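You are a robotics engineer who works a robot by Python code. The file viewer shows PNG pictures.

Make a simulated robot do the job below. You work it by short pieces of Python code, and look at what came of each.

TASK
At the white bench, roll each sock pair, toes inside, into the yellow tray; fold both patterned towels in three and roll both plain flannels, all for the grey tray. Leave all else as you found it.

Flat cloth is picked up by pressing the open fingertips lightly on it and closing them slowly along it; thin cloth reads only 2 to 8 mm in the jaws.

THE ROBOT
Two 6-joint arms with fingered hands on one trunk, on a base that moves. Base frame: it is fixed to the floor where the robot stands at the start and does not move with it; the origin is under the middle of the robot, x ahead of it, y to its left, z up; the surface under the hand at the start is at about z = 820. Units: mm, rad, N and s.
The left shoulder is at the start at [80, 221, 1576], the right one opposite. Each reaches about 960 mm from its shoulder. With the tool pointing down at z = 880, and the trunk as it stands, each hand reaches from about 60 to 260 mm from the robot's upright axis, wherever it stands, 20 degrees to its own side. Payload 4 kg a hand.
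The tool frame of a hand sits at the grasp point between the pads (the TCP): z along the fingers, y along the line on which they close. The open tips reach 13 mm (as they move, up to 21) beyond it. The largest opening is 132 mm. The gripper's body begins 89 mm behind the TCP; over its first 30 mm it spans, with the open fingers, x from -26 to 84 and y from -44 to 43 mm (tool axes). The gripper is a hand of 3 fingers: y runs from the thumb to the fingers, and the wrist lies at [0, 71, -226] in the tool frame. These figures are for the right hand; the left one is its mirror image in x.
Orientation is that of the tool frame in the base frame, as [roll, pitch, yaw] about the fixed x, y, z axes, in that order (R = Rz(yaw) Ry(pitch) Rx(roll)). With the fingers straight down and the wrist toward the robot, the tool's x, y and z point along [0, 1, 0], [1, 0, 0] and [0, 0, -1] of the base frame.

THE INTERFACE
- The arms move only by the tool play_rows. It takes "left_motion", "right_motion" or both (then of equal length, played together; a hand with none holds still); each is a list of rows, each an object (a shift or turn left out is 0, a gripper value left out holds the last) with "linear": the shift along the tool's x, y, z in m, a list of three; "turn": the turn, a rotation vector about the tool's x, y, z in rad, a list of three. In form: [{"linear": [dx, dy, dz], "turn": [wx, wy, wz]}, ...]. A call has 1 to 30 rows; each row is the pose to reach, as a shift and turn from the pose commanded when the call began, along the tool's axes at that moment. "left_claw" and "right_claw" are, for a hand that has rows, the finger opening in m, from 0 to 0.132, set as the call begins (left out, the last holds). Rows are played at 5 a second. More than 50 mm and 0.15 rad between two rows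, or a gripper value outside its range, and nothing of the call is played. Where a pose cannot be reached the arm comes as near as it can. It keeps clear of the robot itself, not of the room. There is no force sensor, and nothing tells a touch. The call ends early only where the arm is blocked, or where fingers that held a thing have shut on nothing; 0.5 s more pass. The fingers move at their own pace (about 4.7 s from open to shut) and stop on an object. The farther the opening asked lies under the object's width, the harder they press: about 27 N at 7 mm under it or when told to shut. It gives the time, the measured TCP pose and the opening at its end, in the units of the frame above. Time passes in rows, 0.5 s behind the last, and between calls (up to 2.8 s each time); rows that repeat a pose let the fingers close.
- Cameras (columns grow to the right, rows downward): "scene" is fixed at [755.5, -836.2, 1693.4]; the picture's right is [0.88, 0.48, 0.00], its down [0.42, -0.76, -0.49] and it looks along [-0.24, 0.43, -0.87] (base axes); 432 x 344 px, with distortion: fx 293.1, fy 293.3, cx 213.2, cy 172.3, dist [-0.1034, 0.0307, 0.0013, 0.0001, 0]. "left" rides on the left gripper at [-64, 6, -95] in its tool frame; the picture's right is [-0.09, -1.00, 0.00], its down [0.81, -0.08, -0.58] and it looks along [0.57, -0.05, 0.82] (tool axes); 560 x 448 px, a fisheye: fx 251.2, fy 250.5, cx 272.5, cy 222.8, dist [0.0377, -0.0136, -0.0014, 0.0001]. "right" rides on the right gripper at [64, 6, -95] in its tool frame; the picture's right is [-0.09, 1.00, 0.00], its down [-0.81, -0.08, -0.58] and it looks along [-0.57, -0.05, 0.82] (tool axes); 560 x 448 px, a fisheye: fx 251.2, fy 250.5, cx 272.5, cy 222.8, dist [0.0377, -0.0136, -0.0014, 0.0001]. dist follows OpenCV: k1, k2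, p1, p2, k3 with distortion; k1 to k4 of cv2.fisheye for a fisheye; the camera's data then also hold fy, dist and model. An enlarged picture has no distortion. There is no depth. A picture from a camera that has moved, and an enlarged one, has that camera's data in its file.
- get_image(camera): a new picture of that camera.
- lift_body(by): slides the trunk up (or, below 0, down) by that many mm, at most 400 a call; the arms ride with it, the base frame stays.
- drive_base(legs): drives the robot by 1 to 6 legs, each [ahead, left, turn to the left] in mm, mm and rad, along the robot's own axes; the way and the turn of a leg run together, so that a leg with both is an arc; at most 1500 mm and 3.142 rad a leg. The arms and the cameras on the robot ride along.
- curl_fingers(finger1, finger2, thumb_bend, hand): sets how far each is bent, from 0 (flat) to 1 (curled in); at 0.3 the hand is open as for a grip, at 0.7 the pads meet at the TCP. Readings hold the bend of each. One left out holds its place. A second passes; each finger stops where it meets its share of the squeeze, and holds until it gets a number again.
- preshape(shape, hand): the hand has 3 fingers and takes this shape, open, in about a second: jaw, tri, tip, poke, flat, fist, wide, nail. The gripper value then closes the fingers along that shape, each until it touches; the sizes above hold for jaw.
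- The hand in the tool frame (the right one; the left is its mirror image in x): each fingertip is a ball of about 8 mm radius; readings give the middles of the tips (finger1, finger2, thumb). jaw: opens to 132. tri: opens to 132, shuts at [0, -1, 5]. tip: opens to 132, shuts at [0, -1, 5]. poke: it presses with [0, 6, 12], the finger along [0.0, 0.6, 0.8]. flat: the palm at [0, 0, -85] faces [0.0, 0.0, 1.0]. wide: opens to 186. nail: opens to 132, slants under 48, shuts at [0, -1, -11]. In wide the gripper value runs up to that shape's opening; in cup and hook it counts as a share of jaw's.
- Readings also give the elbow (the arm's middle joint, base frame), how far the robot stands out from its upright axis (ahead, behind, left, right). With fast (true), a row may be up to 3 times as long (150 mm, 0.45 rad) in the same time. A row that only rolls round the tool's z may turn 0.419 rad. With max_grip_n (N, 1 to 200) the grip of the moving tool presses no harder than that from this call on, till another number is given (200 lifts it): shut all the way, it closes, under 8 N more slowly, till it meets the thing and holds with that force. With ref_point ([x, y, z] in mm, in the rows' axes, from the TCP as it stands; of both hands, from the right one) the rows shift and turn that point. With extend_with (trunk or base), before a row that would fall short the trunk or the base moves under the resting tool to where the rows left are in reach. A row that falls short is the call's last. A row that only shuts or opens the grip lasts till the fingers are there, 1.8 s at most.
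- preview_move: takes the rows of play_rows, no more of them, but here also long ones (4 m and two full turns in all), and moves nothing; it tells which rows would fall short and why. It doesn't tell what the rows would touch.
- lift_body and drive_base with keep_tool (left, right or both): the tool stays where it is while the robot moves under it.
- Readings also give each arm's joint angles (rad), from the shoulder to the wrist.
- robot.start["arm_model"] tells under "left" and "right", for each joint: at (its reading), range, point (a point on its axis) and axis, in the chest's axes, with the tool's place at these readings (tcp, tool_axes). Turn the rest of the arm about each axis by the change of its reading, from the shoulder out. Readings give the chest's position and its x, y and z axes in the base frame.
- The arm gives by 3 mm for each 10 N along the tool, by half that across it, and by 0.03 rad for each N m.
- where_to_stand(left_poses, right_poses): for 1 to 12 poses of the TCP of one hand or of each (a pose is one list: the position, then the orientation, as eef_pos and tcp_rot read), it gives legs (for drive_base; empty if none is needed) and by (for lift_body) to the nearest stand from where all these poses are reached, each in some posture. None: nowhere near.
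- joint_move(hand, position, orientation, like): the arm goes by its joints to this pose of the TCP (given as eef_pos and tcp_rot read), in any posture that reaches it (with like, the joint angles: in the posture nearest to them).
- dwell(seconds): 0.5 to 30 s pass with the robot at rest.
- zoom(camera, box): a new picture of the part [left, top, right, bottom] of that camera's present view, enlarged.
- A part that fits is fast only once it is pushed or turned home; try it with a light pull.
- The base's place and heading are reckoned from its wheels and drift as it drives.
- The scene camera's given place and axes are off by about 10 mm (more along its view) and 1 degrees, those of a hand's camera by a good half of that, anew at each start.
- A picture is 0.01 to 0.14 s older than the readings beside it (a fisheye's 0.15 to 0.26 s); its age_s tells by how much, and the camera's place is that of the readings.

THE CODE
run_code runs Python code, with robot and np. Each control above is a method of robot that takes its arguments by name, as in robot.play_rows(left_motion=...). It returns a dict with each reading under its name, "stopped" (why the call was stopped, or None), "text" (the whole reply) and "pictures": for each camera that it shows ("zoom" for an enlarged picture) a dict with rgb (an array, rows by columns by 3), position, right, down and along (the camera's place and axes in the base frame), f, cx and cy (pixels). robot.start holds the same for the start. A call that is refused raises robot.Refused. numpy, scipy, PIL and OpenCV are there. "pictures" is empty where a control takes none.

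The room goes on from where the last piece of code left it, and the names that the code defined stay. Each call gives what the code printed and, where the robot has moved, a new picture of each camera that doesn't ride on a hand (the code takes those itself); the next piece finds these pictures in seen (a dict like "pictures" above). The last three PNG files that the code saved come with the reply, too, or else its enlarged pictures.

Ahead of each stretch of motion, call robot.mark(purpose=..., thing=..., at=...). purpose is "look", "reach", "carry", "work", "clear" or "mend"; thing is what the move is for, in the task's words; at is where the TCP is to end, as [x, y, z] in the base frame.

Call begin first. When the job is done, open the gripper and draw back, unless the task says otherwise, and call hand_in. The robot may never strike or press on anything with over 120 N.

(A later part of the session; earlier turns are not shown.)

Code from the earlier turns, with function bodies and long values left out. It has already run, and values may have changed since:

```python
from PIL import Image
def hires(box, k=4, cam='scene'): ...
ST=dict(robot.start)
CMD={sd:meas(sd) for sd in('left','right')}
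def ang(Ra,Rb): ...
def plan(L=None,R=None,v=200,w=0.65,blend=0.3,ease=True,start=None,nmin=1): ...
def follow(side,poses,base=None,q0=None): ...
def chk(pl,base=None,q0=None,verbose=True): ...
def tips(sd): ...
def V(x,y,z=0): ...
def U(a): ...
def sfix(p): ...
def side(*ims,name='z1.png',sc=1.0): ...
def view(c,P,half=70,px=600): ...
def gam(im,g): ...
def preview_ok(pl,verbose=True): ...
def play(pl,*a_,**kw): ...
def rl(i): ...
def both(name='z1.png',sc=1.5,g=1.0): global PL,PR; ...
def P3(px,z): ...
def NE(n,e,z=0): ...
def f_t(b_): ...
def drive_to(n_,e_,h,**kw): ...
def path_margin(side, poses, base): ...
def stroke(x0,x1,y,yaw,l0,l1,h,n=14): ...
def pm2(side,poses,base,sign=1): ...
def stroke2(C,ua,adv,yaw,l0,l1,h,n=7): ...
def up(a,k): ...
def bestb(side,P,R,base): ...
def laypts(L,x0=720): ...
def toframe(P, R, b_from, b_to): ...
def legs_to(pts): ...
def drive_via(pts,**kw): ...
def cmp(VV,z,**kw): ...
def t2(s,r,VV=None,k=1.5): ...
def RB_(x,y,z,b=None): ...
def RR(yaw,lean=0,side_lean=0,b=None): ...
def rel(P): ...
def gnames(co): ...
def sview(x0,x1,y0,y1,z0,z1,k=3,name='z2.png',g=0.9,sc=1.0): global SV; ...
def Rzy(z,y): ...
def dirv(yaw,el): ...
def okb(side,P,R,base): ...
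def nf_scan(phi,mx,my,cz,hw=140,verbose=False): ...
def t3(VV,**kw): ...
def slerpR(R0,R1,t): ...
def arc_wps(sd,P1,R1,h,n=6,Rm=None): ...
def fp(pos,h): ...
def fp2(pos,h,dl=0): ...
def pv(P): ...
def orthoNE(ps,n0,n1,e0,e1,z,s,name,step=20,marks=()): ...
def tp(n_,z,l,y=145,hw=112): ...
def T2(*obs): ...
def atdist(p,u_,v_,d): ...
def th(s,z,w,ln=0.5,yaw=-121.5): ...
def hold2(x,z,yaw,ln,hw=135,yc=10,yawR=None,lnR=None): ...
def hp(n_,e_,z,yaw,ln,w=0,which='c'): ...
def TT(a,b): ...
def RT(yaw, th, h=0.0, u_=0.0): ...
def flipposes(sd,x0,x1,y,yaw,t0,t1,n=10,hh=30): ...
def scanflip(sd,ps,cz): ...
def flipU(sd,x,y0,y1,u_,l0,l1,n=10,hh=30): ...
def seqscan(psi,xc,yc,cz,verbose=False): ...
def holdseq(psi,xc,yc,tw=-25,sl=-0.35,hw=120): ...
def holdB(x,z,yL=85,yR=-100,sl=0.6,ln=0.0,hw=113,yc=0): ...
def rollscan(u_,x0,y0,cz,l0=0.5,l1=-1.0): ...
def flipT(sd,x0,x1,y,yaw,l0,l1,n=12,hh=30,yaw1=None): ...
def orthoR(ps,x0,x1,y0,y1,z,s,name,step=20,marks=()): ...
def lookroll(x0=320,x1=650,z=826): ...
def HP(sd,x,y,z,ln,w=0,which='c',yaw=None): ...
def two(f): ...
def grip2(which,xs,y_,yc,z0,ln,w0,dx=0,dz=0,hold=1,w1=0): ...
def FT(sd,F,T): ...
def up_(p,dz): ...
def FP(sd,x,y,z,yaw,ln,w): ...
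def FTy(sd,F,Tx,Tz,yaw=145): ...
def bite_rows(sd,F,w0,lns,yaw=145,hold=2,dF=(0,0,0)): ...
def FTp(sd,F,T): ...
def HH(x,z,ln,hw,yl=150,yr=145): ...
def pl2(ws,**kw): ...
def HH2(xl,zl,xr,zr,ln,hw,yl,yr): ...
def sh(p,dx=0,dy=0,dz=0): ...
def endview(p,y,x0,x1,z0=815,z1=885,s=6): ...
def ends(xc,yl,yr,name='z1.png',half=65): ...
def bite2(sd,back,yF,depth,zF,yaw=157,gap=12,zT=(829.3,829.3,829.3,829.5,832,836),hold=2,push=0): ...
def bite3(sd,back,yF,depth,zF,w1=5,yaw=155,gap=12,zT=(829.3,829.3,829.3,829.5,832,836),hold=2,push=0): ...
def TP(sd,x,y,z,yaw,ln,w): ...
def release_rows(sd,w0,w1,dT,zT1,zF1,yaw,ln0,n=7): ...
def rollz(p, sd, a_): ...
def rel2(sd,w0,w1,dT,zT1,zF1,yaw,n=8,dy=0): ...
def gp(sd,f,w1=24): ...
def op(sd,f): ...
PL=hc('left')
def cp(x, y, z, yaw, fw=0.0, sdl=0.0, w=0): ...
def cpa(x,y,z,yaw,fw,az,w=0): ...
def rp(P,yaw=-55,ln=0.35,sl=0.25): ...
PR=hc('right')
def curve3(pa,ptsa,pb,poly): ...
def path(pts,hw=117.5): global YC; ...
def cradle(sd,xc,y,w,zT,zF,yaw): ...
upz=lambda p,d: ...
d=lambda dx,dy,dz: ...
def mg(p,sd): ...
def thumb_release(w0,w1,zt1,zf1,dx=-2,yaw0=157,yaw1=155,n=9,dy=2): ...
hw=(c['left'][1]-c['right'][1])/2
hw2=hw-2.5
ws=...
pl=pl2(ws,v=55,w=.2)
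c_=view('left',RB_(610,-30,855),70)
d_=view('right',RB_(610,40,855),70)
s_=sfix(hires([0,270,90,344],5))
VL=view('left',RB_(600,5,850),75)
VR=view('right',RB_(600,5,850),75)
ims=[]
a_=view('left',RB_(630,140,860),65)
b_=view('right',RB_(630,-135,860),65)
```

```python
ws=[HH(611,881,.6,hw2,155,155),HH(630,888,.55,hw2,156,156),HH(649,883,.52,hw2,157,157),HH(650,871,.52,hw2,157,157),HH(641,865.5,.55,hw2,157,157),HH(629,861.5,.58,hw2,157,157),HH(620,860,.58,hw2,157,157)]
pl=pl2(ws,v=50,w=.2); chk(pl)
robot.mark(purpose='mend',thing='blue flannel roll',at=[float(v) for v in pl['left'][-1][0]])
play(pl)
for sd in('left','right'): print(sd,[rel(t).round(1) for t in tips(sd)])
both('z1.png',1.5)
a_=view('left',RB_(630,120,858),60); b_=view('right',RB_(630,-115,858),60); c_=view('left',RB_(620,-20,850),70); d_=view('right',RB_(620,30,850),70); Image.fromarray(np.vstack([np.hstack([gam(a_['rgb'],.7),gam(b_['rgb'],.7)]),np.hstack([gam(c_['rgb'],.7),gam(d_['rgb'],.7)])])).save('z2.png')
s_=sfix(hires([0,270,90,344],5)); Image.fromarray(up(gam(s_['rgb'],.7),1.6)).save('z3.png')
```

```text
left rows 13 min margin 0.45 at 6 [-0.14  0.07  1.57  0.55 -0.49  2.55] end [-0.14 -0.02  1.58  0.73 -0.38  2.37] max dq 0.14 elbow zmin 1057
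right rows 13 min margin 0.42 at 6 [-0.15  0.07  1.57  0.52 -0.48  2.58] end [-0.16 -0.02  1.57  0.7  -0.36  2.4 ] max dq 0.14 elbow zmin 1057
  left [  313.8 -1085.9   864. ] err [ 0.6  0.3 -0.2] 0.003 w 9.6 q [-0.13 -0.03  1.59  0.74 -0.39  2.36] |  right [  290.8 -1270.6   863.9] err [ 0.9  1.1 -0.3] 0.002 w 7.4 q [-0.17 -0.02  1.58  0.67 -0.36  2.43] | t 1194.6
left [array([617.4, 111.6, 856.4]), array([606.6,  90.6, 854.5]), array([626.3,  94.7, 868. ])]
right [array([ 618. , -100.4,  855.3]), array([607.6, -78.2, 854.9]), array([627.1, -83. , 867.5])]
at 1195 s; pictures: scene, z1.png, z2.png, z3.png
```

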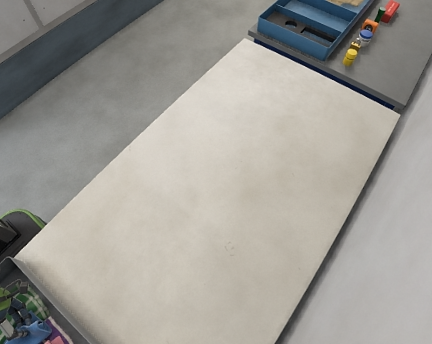

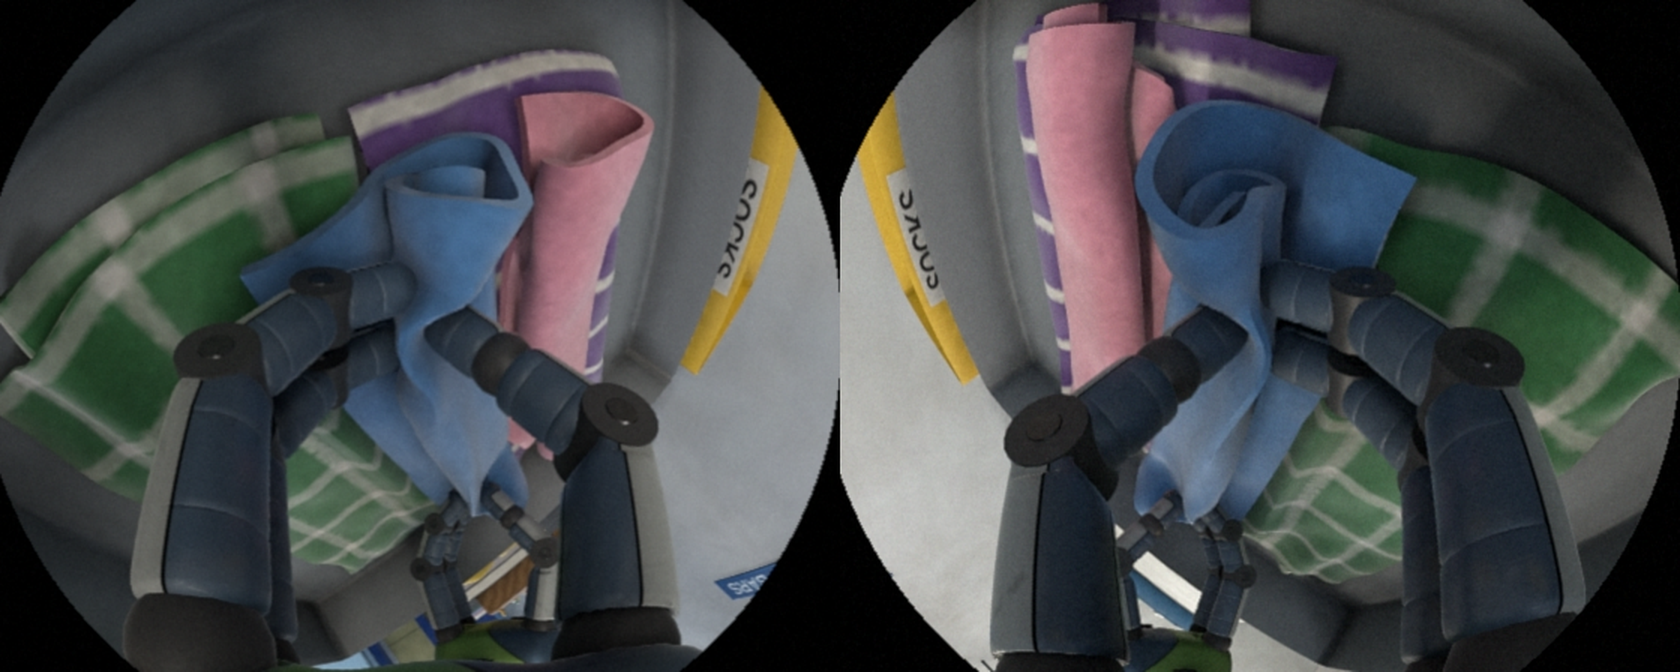

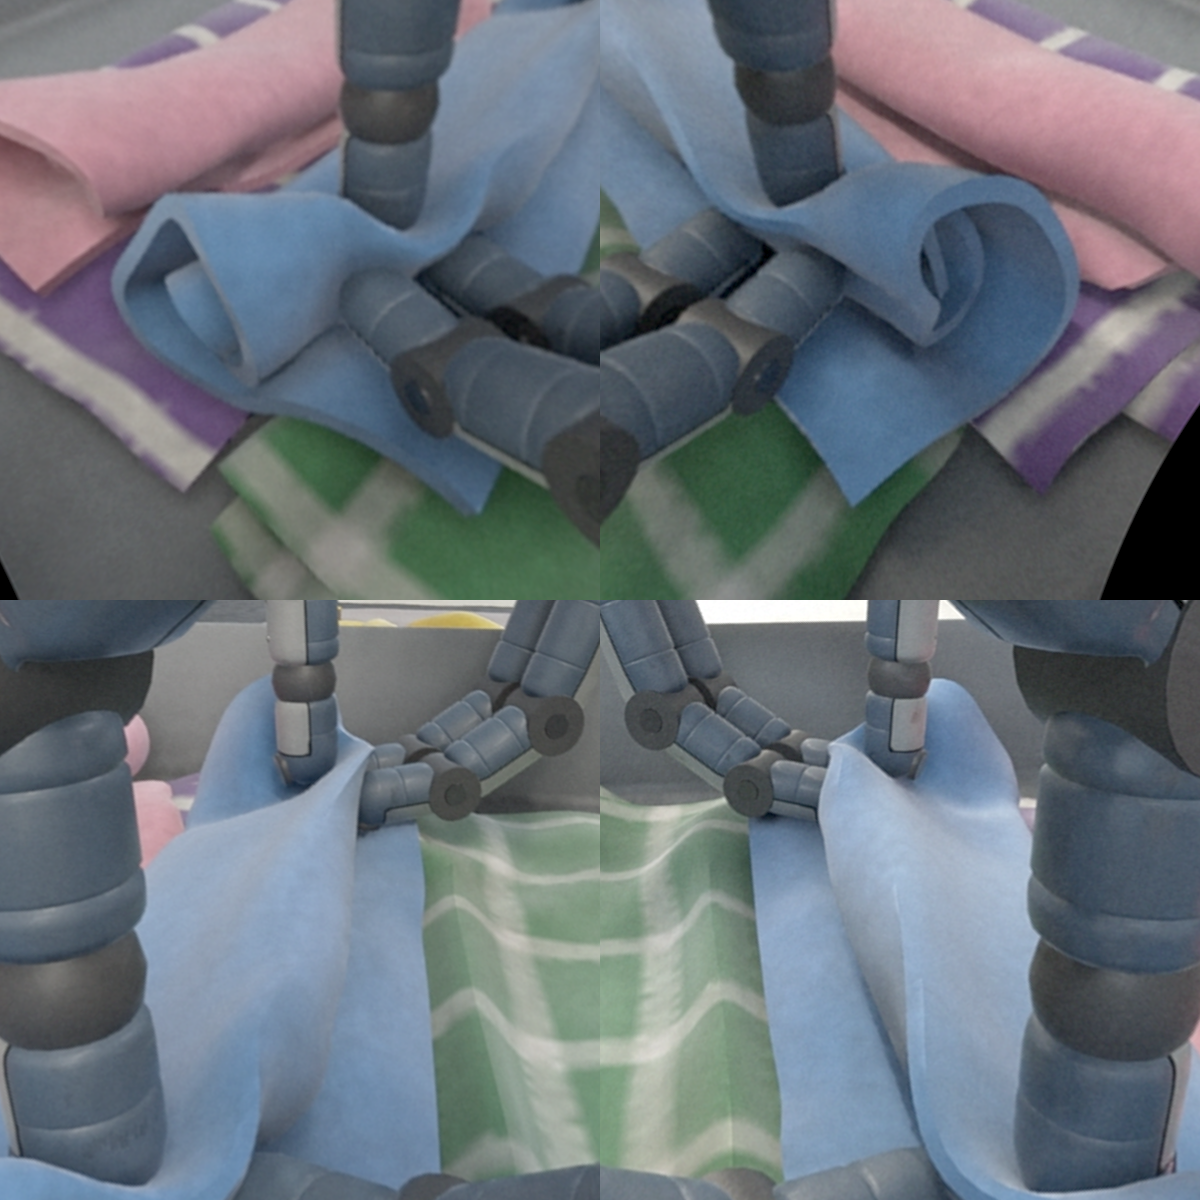

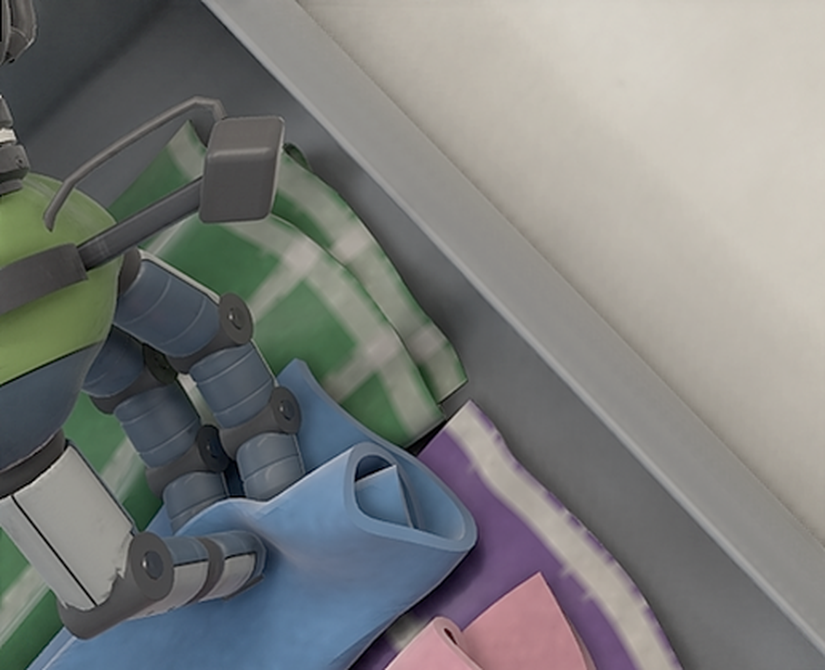

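```python
pL,pR=HH(611,862.5,.74,hw2,153,153)
pl=plan(L=[rollz(pL,'left',.38)],R=[rollz(pR,'right',.38)],v=30,w=.3); chk(pl)
for sd in pl: print(follow(sd,pl[sd])[0][:,3:].round(2).tolist())
for sd in pl:
    P,R_=pl[sd][-1]; print(sd,[rel(P+R_@V(*t)).round(1) for t in ST[sd+'_fingertips']],[rel(P+R_@V(x_,31,-15)).round(1) for x_ in(-12,12)])
print(preview_ok(pl))
```

```text
left rows 9 min margin 0.30 at 8 [-0.16 -0.1   1.58  0.69 -0.1   2.7 ] end [-0.16 -0.1   1.58  0.69 -0.1   2.7 ] max dq 0.07 elbow zmin 1057
right rows 9 min margin 0.13 at 8 [-0.18 -0.09  1.57  0.52 -0.09  2.87] end [-0.18 -0.09  1.57  0.52 -0.09  2.87] max dq 0.10 elbow zmin 1057
[[0.74, -0.37, 2.37], [0.74, -0.34, 2.39], [0.76, -0.31, 2.42], [0.76, -0.26, 2.46], [0.77, -0.22, 2.5], [0.76, -0.17, 2.55], [0.74, -0.13, 2.62], [0.71, -0.11, 2.67], [0.69, -0.1, 2.7]]
[[0.7, -0.36, 2.41], [0.71, -0.33, 2.43], [0.71, -0.29, 2.47], [0.71, -0.25, 2.51], [0.7, -0.21, 2.56], [0.68, -0.16, 2.64], [0.62, -0.12, 2.74], [0.55, -0.09, 2.83], [0.52, -0.09, 2.87]]
left [array([605.2, 108.7, 855.4]), array([599.5,  86.1, 859.2]), array([616.6,  98. , 871.3])] [array([577. , 114.3, 854.9]), array([572.7,  91.5, 860.9])]
right [array([605.5, -98.8, 854.3]), array([600.3, -75.5, 860. ]), array([617.3, -87.9, 870.9])] [array([572.7, -81.5, 860.9]), array([ 577. , -104.3,  854.9])]
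True
at 1195 s; pictures: scene
```

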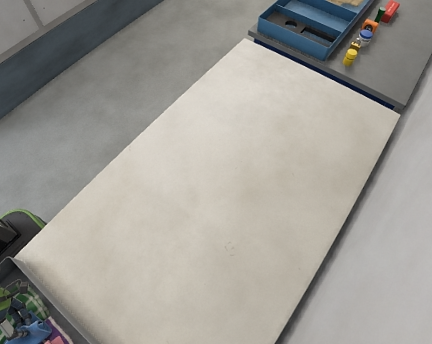

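```python
pL,pR=HH(611,863,.74,hw2-1.5,148,148)
pl=plan(L=[rollz(pL,'left',.45)],R=[rollz(pR,'right',.45)],v=30,w=.35); chk(pl)
for sd in pl:
    P,R_=pl[sd][-1]; print(sd,[rel(P+R_@V(*t)).round(1) for t in ST[sd+'_fingertips']],[rel(P+R_@V(x_,31,-15)).round(1) for x_ in(-12,12)])
robot.mark(purpose='work',thing='blue flannel roll',at=[float(v) for v in pl['left'][-1][0]])
play(pl)
def look4(x=625):
    both('z1.png',1.5)
    a_=view('left',RB_(x,120,855),60); b_=view('right',RB_(x,-115,855),60); c_=view('left',RB_(x-8,-20,850),70); d_=view('right',RB_(x-8,30,850),70); Image.fromarray(np.vstack([np.hstack([gam(a_['rgb'],.7),gam(b_['rgb'],.7)]),np.hstack([gam(c_['rgb'],.7),gam(d_['rgb'],.7)])])).save('z2.png')
    s_=sfix(hires([0,270,90,344],5)); Image.fromarray(up(gam(s_['rgb'],.7),1.6)).save('z3.png')
look4()
```

```text
left rows 8 min margin 0.55 at 6 [-0.13 -0.08  1.57  0.96 -0.17  2.46] end [-0.13 -0.09  1.57  0.97 -0.17  2.46] max dq 0.05 elbow zmin 1057
right rows 8 min margin 0.47 at 7 [-0.15 -0.08  1.57  0.9  -0.15  2.53] end [-0.15 -0.08  1.57  0.9  -0.15  2.53] max dq 0.04 elbow zmin 1057
left [array([605.4, 107.1, 855.5]), array([599. ,  84.9, 860.4]), array([616.9,  96.7, 871.6])] [array([577.4, 113.7, 855.4]), array([572.5,  91.3, 862.5])]
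right [array([605.7, -97.1, 854.4]), array([599.9, -74.3, 861.2]), array([617.5, -86.5, 871.3])] [array([572.5, -81.3, 862.5]), array([ 577.4, -103.7,  855.4])]
  left [  304.3 -1085.6   866.1] err [ 0.4  0.2 -0.6] 0.003 w 9.4 q [-0.12 -0.09  1.58  0.99 -0.18  2.43] |  right [  281.2 -1268.6   866.1] err [ 0.4  1.1 -0.6] 0.006 w 7.7 q [-0.17 -0.09  1.57  0.87 -0.14  2.56] | t 1196.8
at 1197 s; pictures: scene, z1.png, z2.png, z3.png
```

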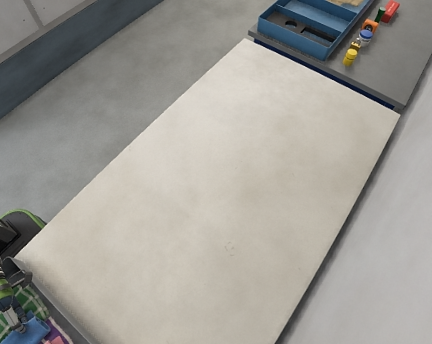

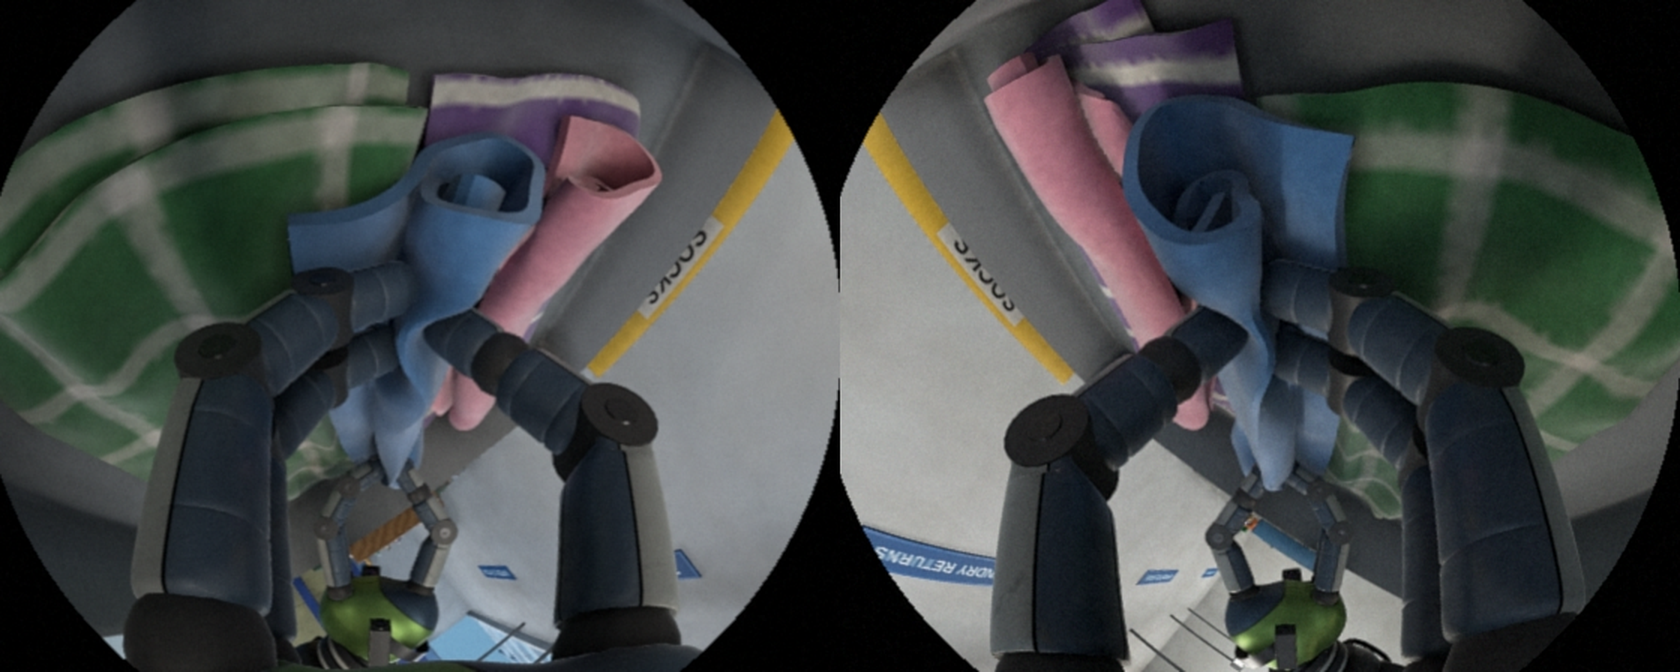

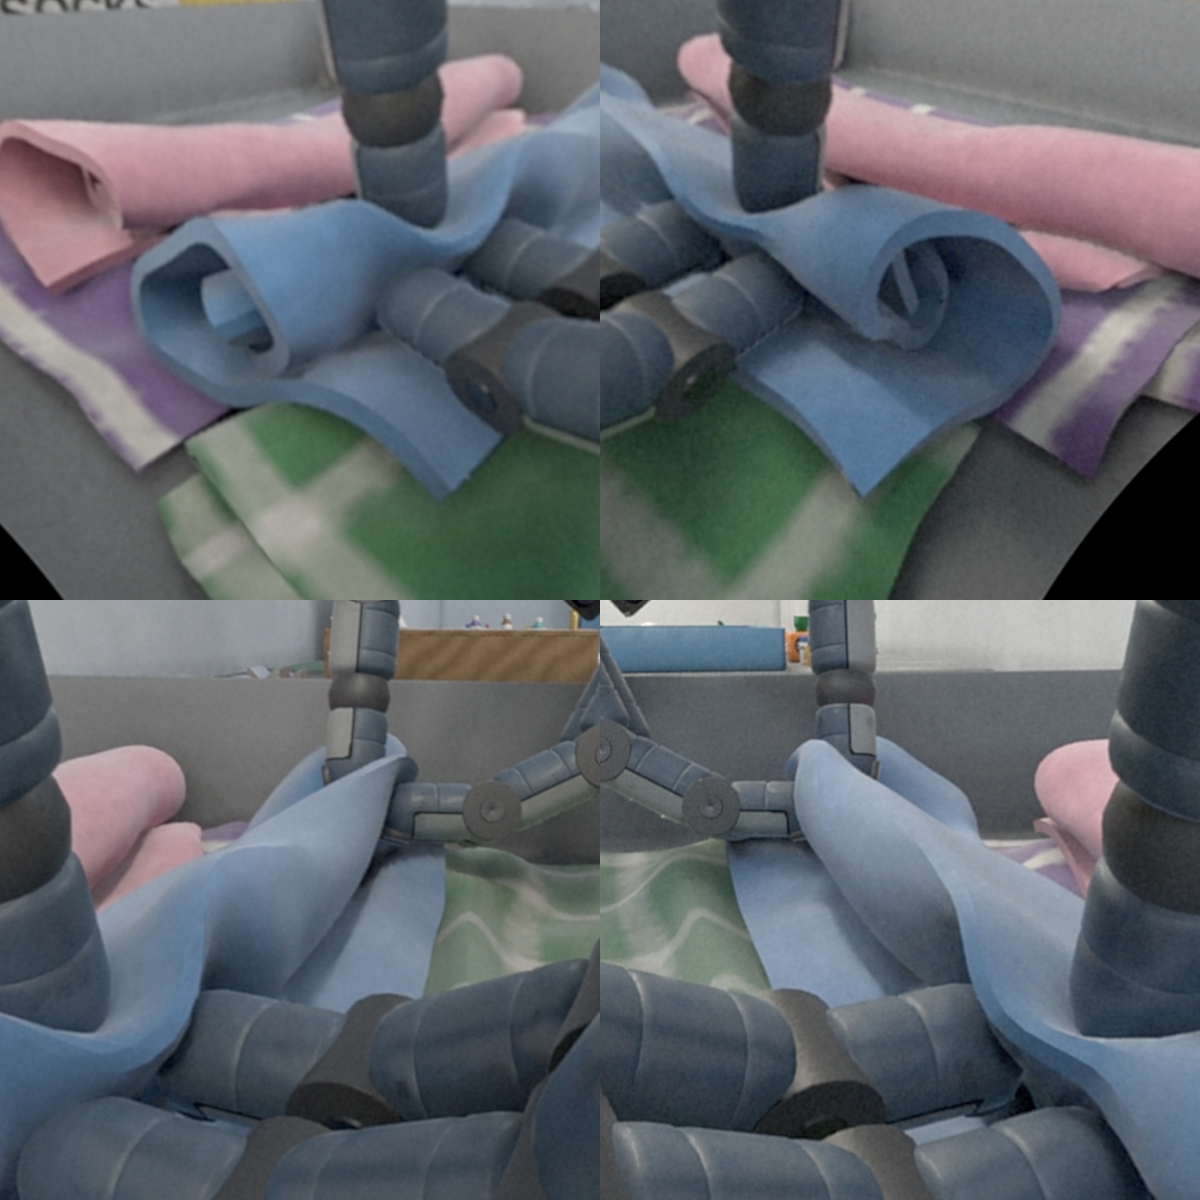

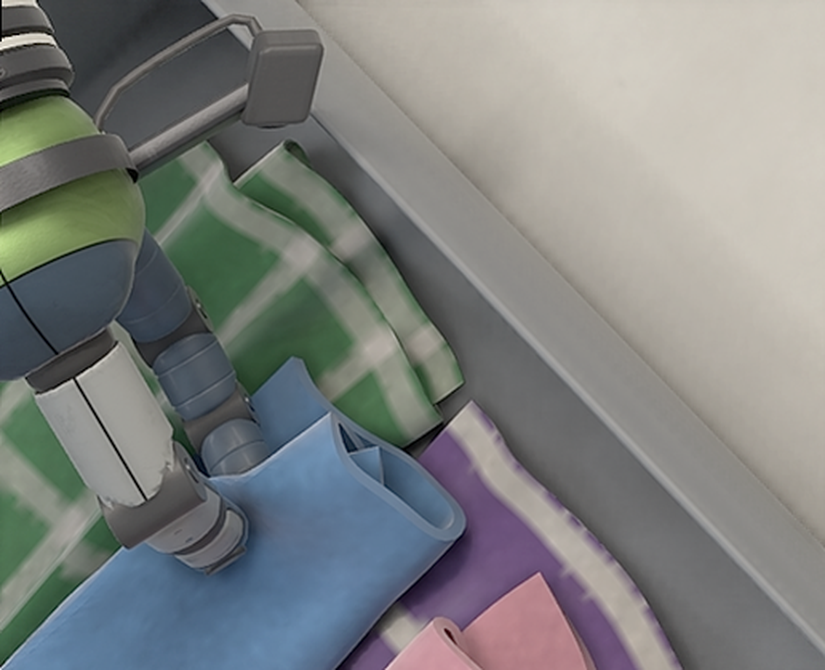

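```python
for sd in CMD: print(sd,'cam',rel(CMD[sd][0]+CMD[sd][1]@V(-64 if sd=='left' else 64,6,-95)).round())
rows={sd:rel2(sd,8,52,-5,863,856.5,155,n=9,dy=1) for sd in('left','right')}
chk(rows)
for sd in rows:
    print([rel(P+R_@V(-64 if sd=='left' else 64,6,-95)).round().tolist() for P,R_ in rows[sd]])
    print([round(ang(a_[1],b_[1]),2) for a_,b_ in zip([CMD[sd]]+rows[sd][:-1],rows[sd])])
robot.mark(purpose='clear',thing='blue flannel roll',at=[float(v) for v in rows['left'][-1][0]])
play(rows,lc=52,rc=52)
for sd in('left','right'): print(sd,[rel(t).round(1) for t in tips(sd)])
look4(615)
```

```text
left cam [562. 191. 914.]
right cam [ 562. -181.  914.]
left 1 13 0.19 851.3 | left 2 18 0.38 851.6 | left 3 23 0.57 853.0 | left 4 28 0.76 855.8 | left 5 32 0.85 856.6 | left 6 37 0.9 856.6 | left 7 42 0.95 856.8 | left 8 47 0.98 856.6 | left 9 52 1 856.0 | 
right 1 13 0.19 851.3 | right 2 18 0.38 851.6 | right 3 23 0.57 853.0 | right 4 28 0.76 855.8 | right 5 32 0.85 856.6 | right 6 37 0.9 856.6 | right 7 42 0.95 856.8 | right 8 47 0.98 856.6 | right 9 52 1 856.0 | 
left rows 9 min margin 0.14 at 2 [-0.14  0.02  1.65  0.35 -0.66  2.86] end [-0.17  0.12  1.61  0.23 -0.97  2.82] max dq 0.16 elbow zmin 1057
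right rows 9 min margin 0.11 at 2 [-0.16  0.03  1.64  0.33 -0.65  2.89] end [-0.18  0.12  1.61  0.22 -0.96  2.84] max dq 0.17 elbow zmin 1057
[[569.0, 190.0, 931.0], [578.0, 188.0, 941.0], [586.0, 184.0, 949.0], [596.0, 180.0, 954.0], [599.0, 178.0, 956.0], [599.0, 177.0, 957.0], [600.0, 176.0, 958.0], [599.0, 176.0, 959.0], [598.0, 176.0, 959.0]]
[np.float64(0.14), np.float64(0.14), np.float64(0.14), np.float64(0.14), np.float64(0.07), np.float64(0.04), np.float64(0.04), np.float64(0.02), np.float64(0.01)]
[[569.0, -180.0, 931.0], [578.0, -178.0, 941.0], [586.0, -174.0, 949.0], [596.0, -170.0, 954.0], [599.0, -168.0, 956.0], [599.0, -167.0, 957.0], [600.0, -166.0, 958.0], [599.0, -166.0, 959.0], [598.0, -166.0, 959.0]]
[np.float64(0.14), np.float64(0.14), np.float64(0.14), np.float64(0.14), np.float64(0.07), np.float64(0.04), np.float64(0.04), np.float64(0.02), np.float64(0.01)]
  left [  282.3 -1068.3   864.2] err [ 0.5  0.3 -0.5] 0.002 w 52.8 q [-0.16  0.11  1.63  0.23 -0.97  2.82] |  right [  256.2 -1280.4   864.7] err [ 1.   0.5 -0. ] 0.001 w 51.6 q [-0.2   0.12  1.62  0.21 -0.96  2.85] | t 1199.1
left [array([559.1, 137.3, 855.6]), array([549.3, 115.3, 856.6]), array([617.1,  96.7, 863.7])]
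right [array([ 560.1, -126.2,  856.8]), array([ 550.1, -104.2,  856.1]), array([616.9, -86.7, 864.4])]
at 1199 s; pictures: scene, z1.png, z2.png, z3.png
```

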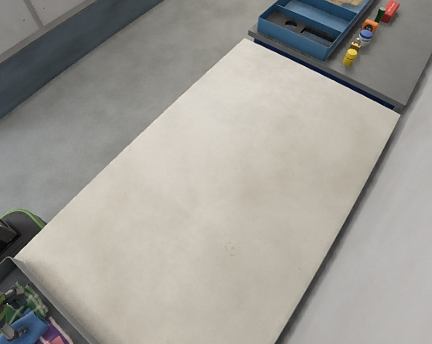

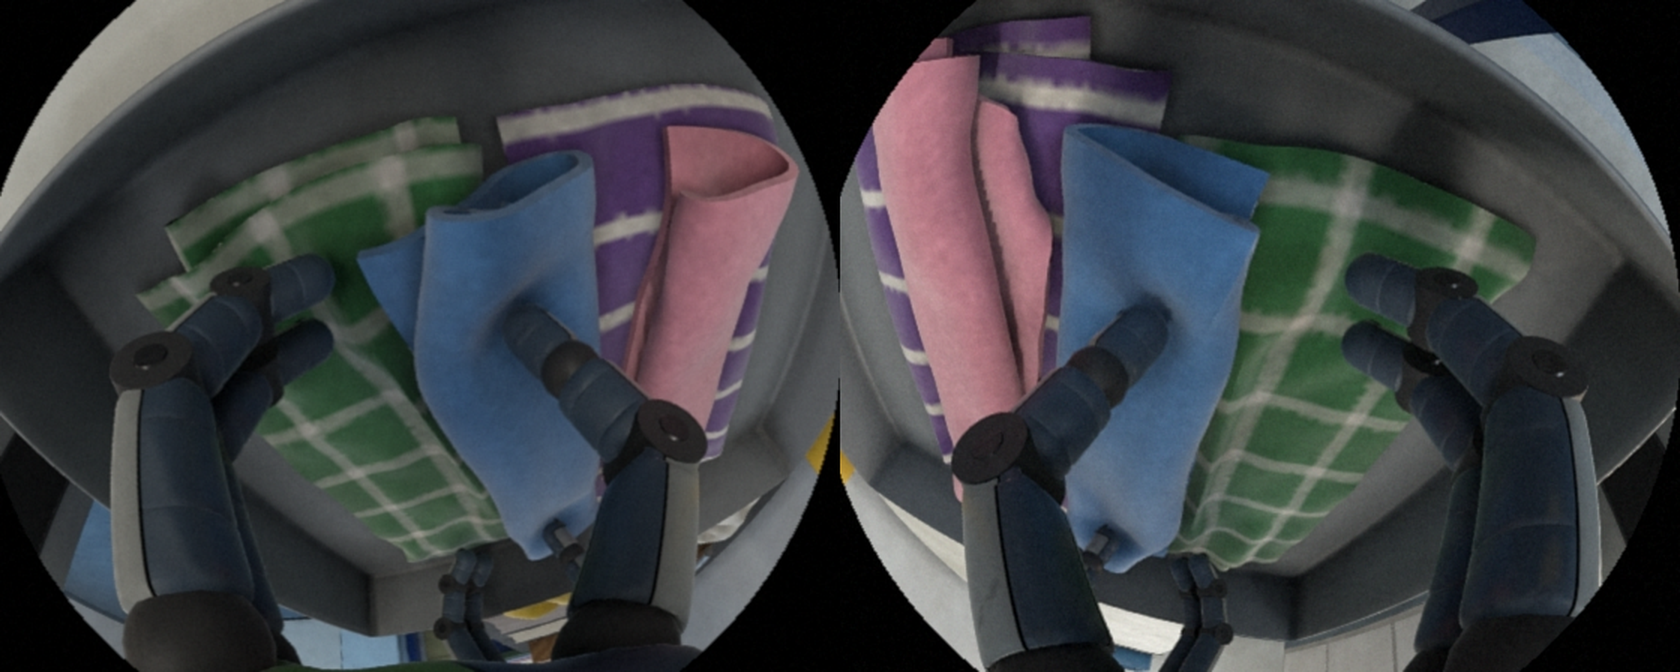

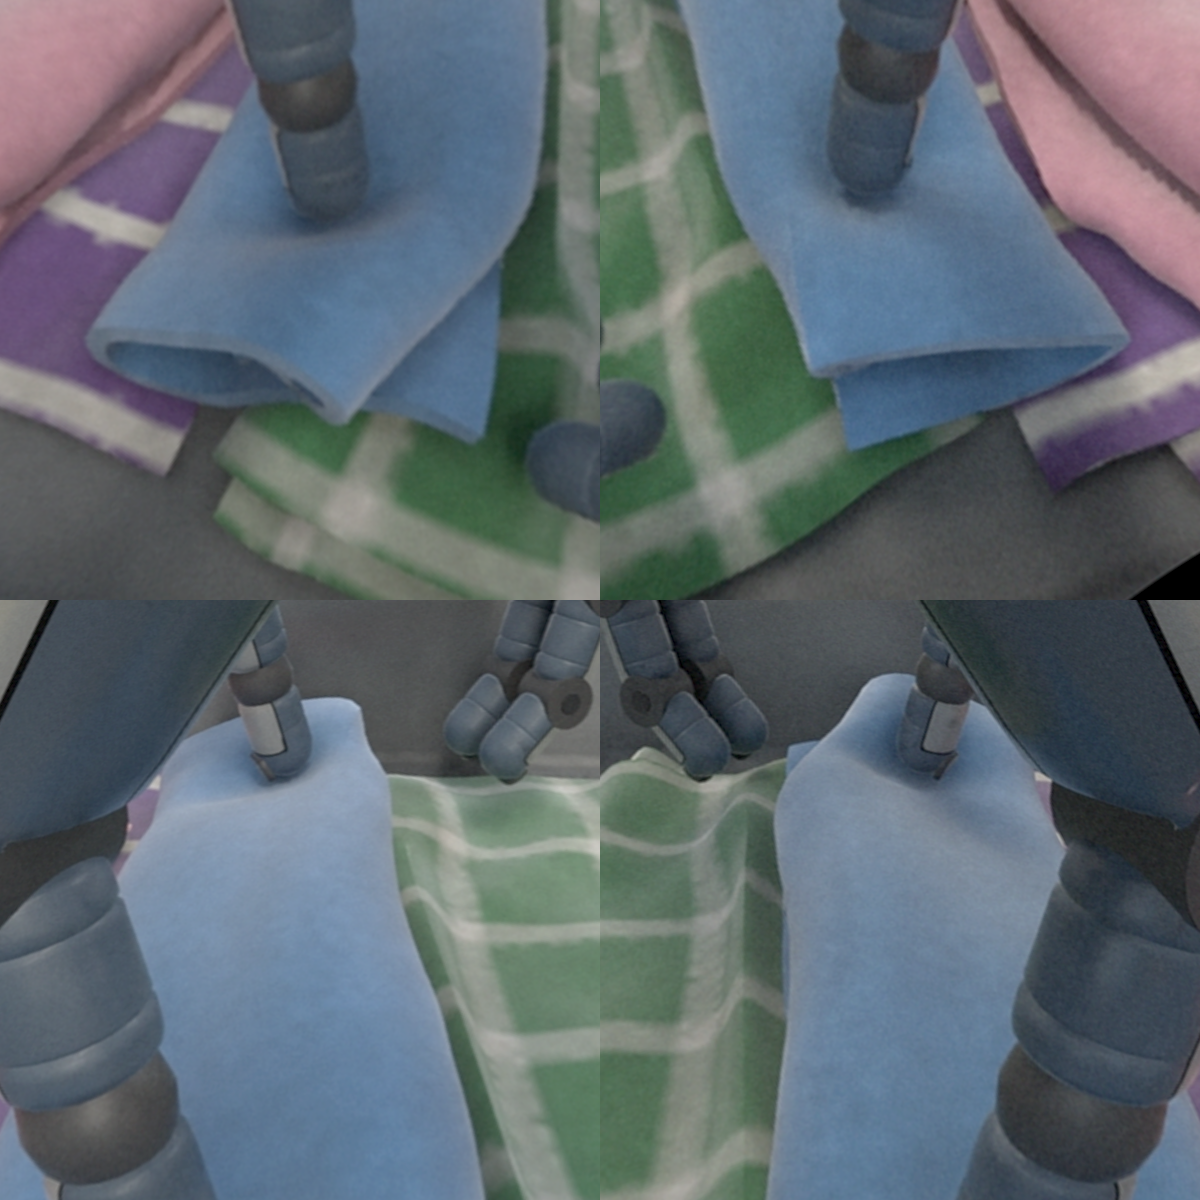

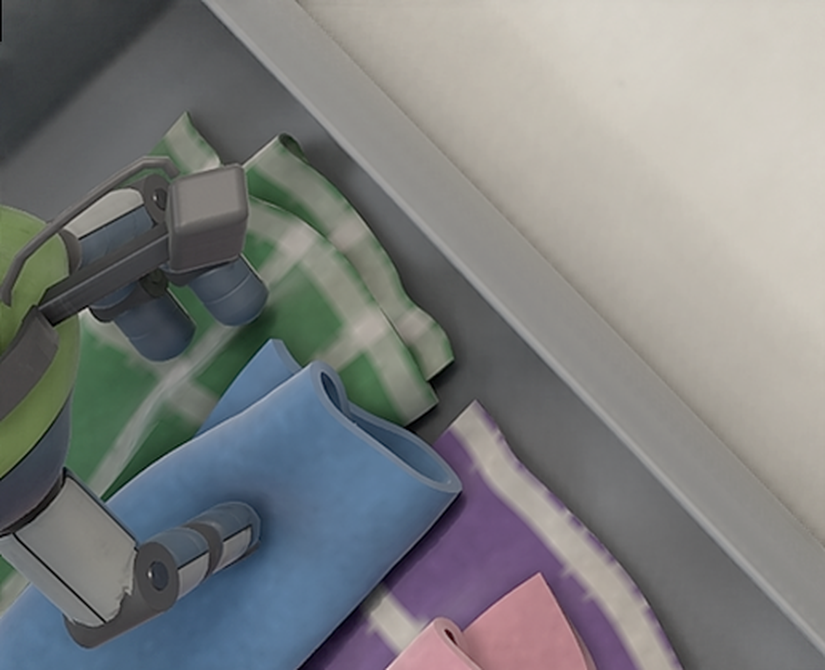

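```python
Lw=[(CMD['left'][0]+d(0,0,25),CMD['left'][1]),HP('left',595,125,945,0.1,yaw=150)]
Rw=[(CMD['right'][0]+d(0,0,25),CMD['right'][1]),HP('right',595,-115,945,0.1,yaw=150)]
pl=plan(L=Lw,R=Rw,v=80); chk(pl)
robot.mark(purpose='clear',thing='blue flannel roll',at=[float(v) for v in pl['left'][-1][0]])
play(pl,lc=90,rc=90)
both('z1.png',1.5); orthoR([PL,PR],440,840,-200,200,848,2.1,'z2.png')
s_=sfix(hires([0,270,90,344],6)); Image.fromarray(up(gam(s_['rgb'],.7),1.6)).save('z3.png')
```

```text
left rows 8 min margin 0.17 at 1 [-0.17  0.12  1.65  0.22 -1.    2.83] end [-0.12  0.18  1.79  0.31 -1.22  2.74] max dq 0.05 elbow zmin 1066
right rows 8 min margin 0.15 at 1 [-0.18  0.12  1.65  0.21 -1.    2.85] end [-0.13  0.18  1.78  0.3  -1.22  2.76] max dq 0.05 elbow zmin 1066
  left [  293.7 -1056.2   949.4] err [-0.1  0.6 -0.6] 0.003 w 91.0 q [-0.11  0.17  1.8   0.31 -1.23  2.74] |  right [  263.7 -1294.5   950. ] err [-0.2  0.9  0. ] 0.005 w 89.5 q [-0.14  0.18  1.79  0.29 -1.22  2.77] | t 1201.2
at 1201 s; pictures: scene, z1.png, z2.png, z3.png
```

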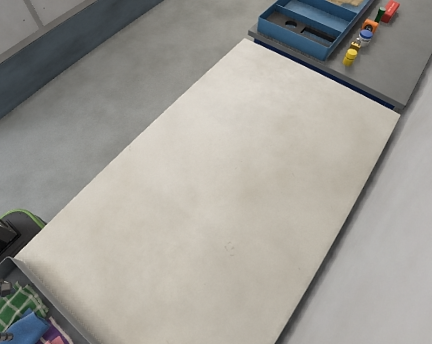

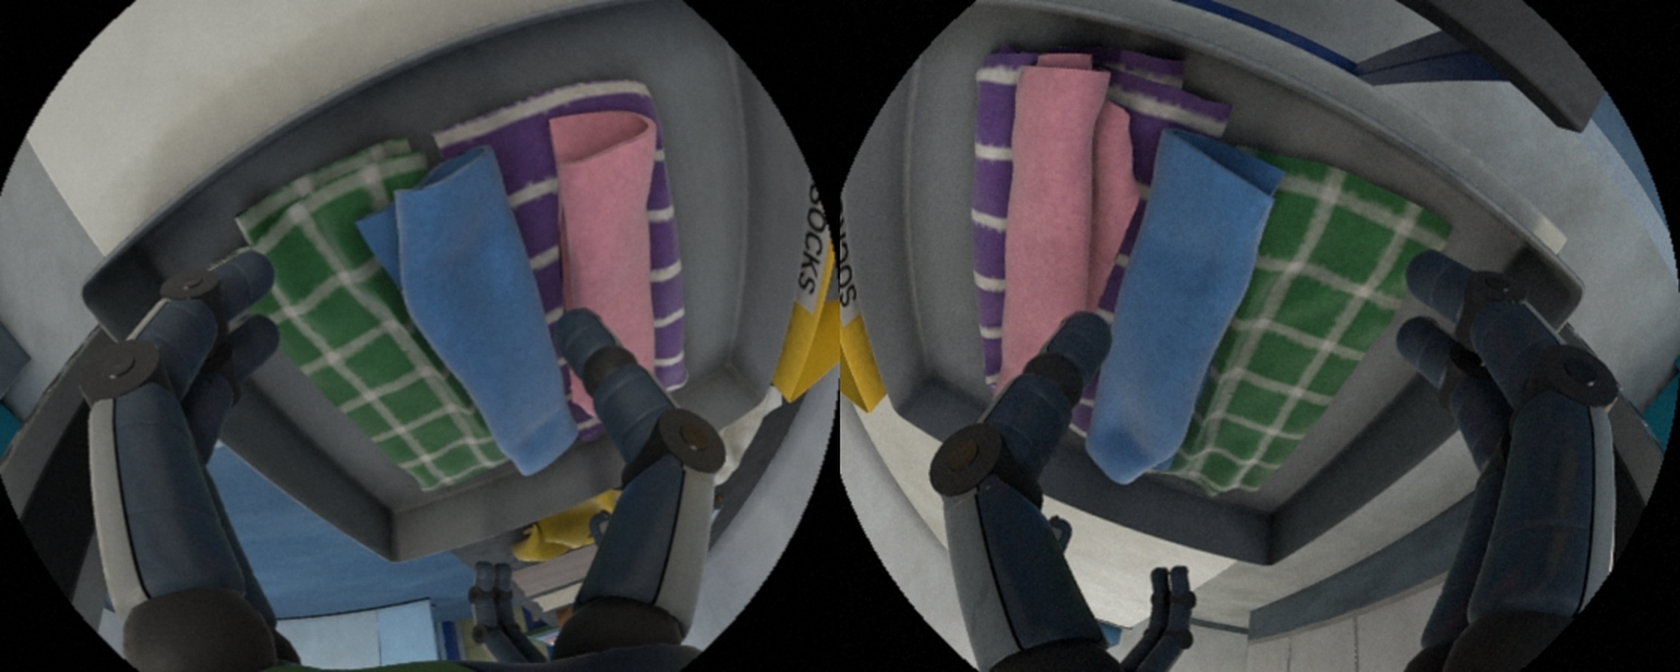

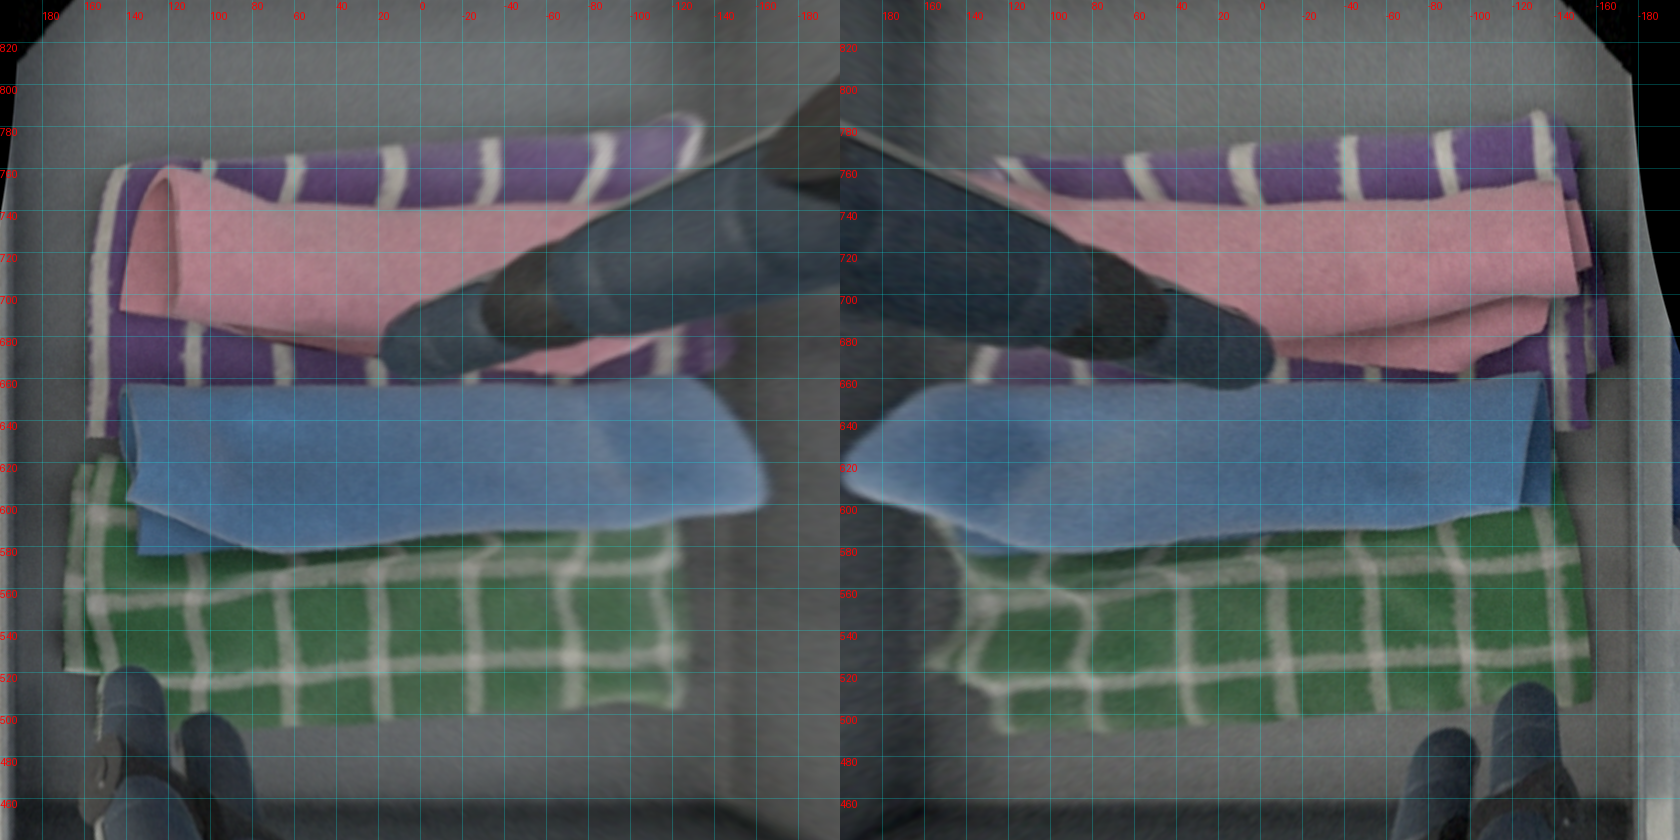

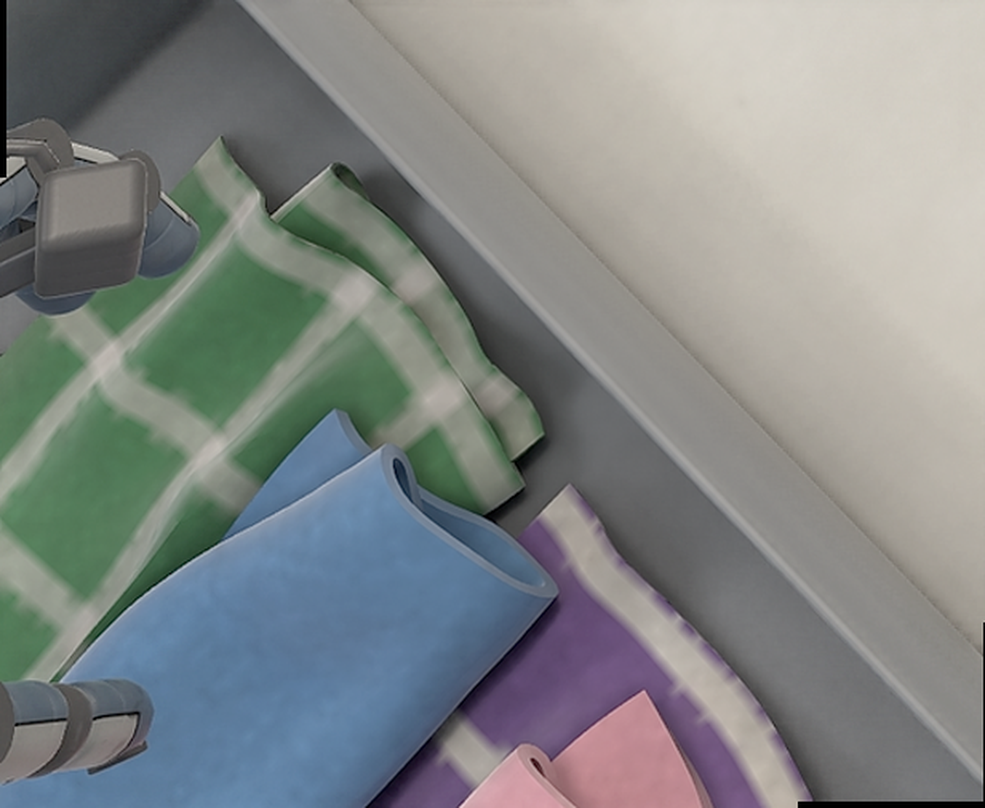

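```python
pl=plan(L=[HP('left',510,165,1065,0.45,yaw=143)],R=[HP('right',510,-165,1065,0.45,yaw=143)],v=120,w=.4); chk(pl)
robot.mark(purpose='clear',thing='grey tray',at=[float(v) for v in pl['left'][-1][0]])
play(pl,lc=132,rc=132)
both('z1.png',1.5,0.8)
a_=view('left',RB_(650,0,845),230,px=850); b_=view('right',RB_(650,0,845),230,px=850); side(gam(a_['rgb'],.7),gam(b_['rgb'],.7),name='z2.png')
a_=view('left',RB_(1010,0,860),170,px=700); b_=view('right',RB_(1010,0,860),170,px=700); side(gam(a_['rgb'],.7),gam(b_['rgb'],.7),name='z3.png')
```

```text
left rows 10 min margin 0.24 at 9 [ 0.14 -0.08  2.33  0.73 -1.32  2.54] end [ 0.14 -0.08  2.33  0.73 -1.32  2.54] max dq 0.08 elbow zmin 1057
right rows 10 min margin 0.24 at 9 [ 0.15 -0.08  2.33  0.74 -1.33  2.53] end [ 0.15 -0.08  2.33  0.74 -1.33  2.53] max dq 0.08 elbow zmin 1057
  left [  214.1 -1004.4  1069.2] err [ 0.8  0.9 -0.3] 0.006 w 130.8 q [ 0.15 -0.08  2.33  0.73 -1.33  2.54] |  right [  172.7 -1334.7  1069.3] err [ 0.8  0.6 -0.2] 0.002 w 132.0 q [ 0.13 -0.08  2.33  0.72 -1.32  2.54] | t 1203.7
at 1204 s; pictures: scene, z1.png, z2.png, z3.png
```

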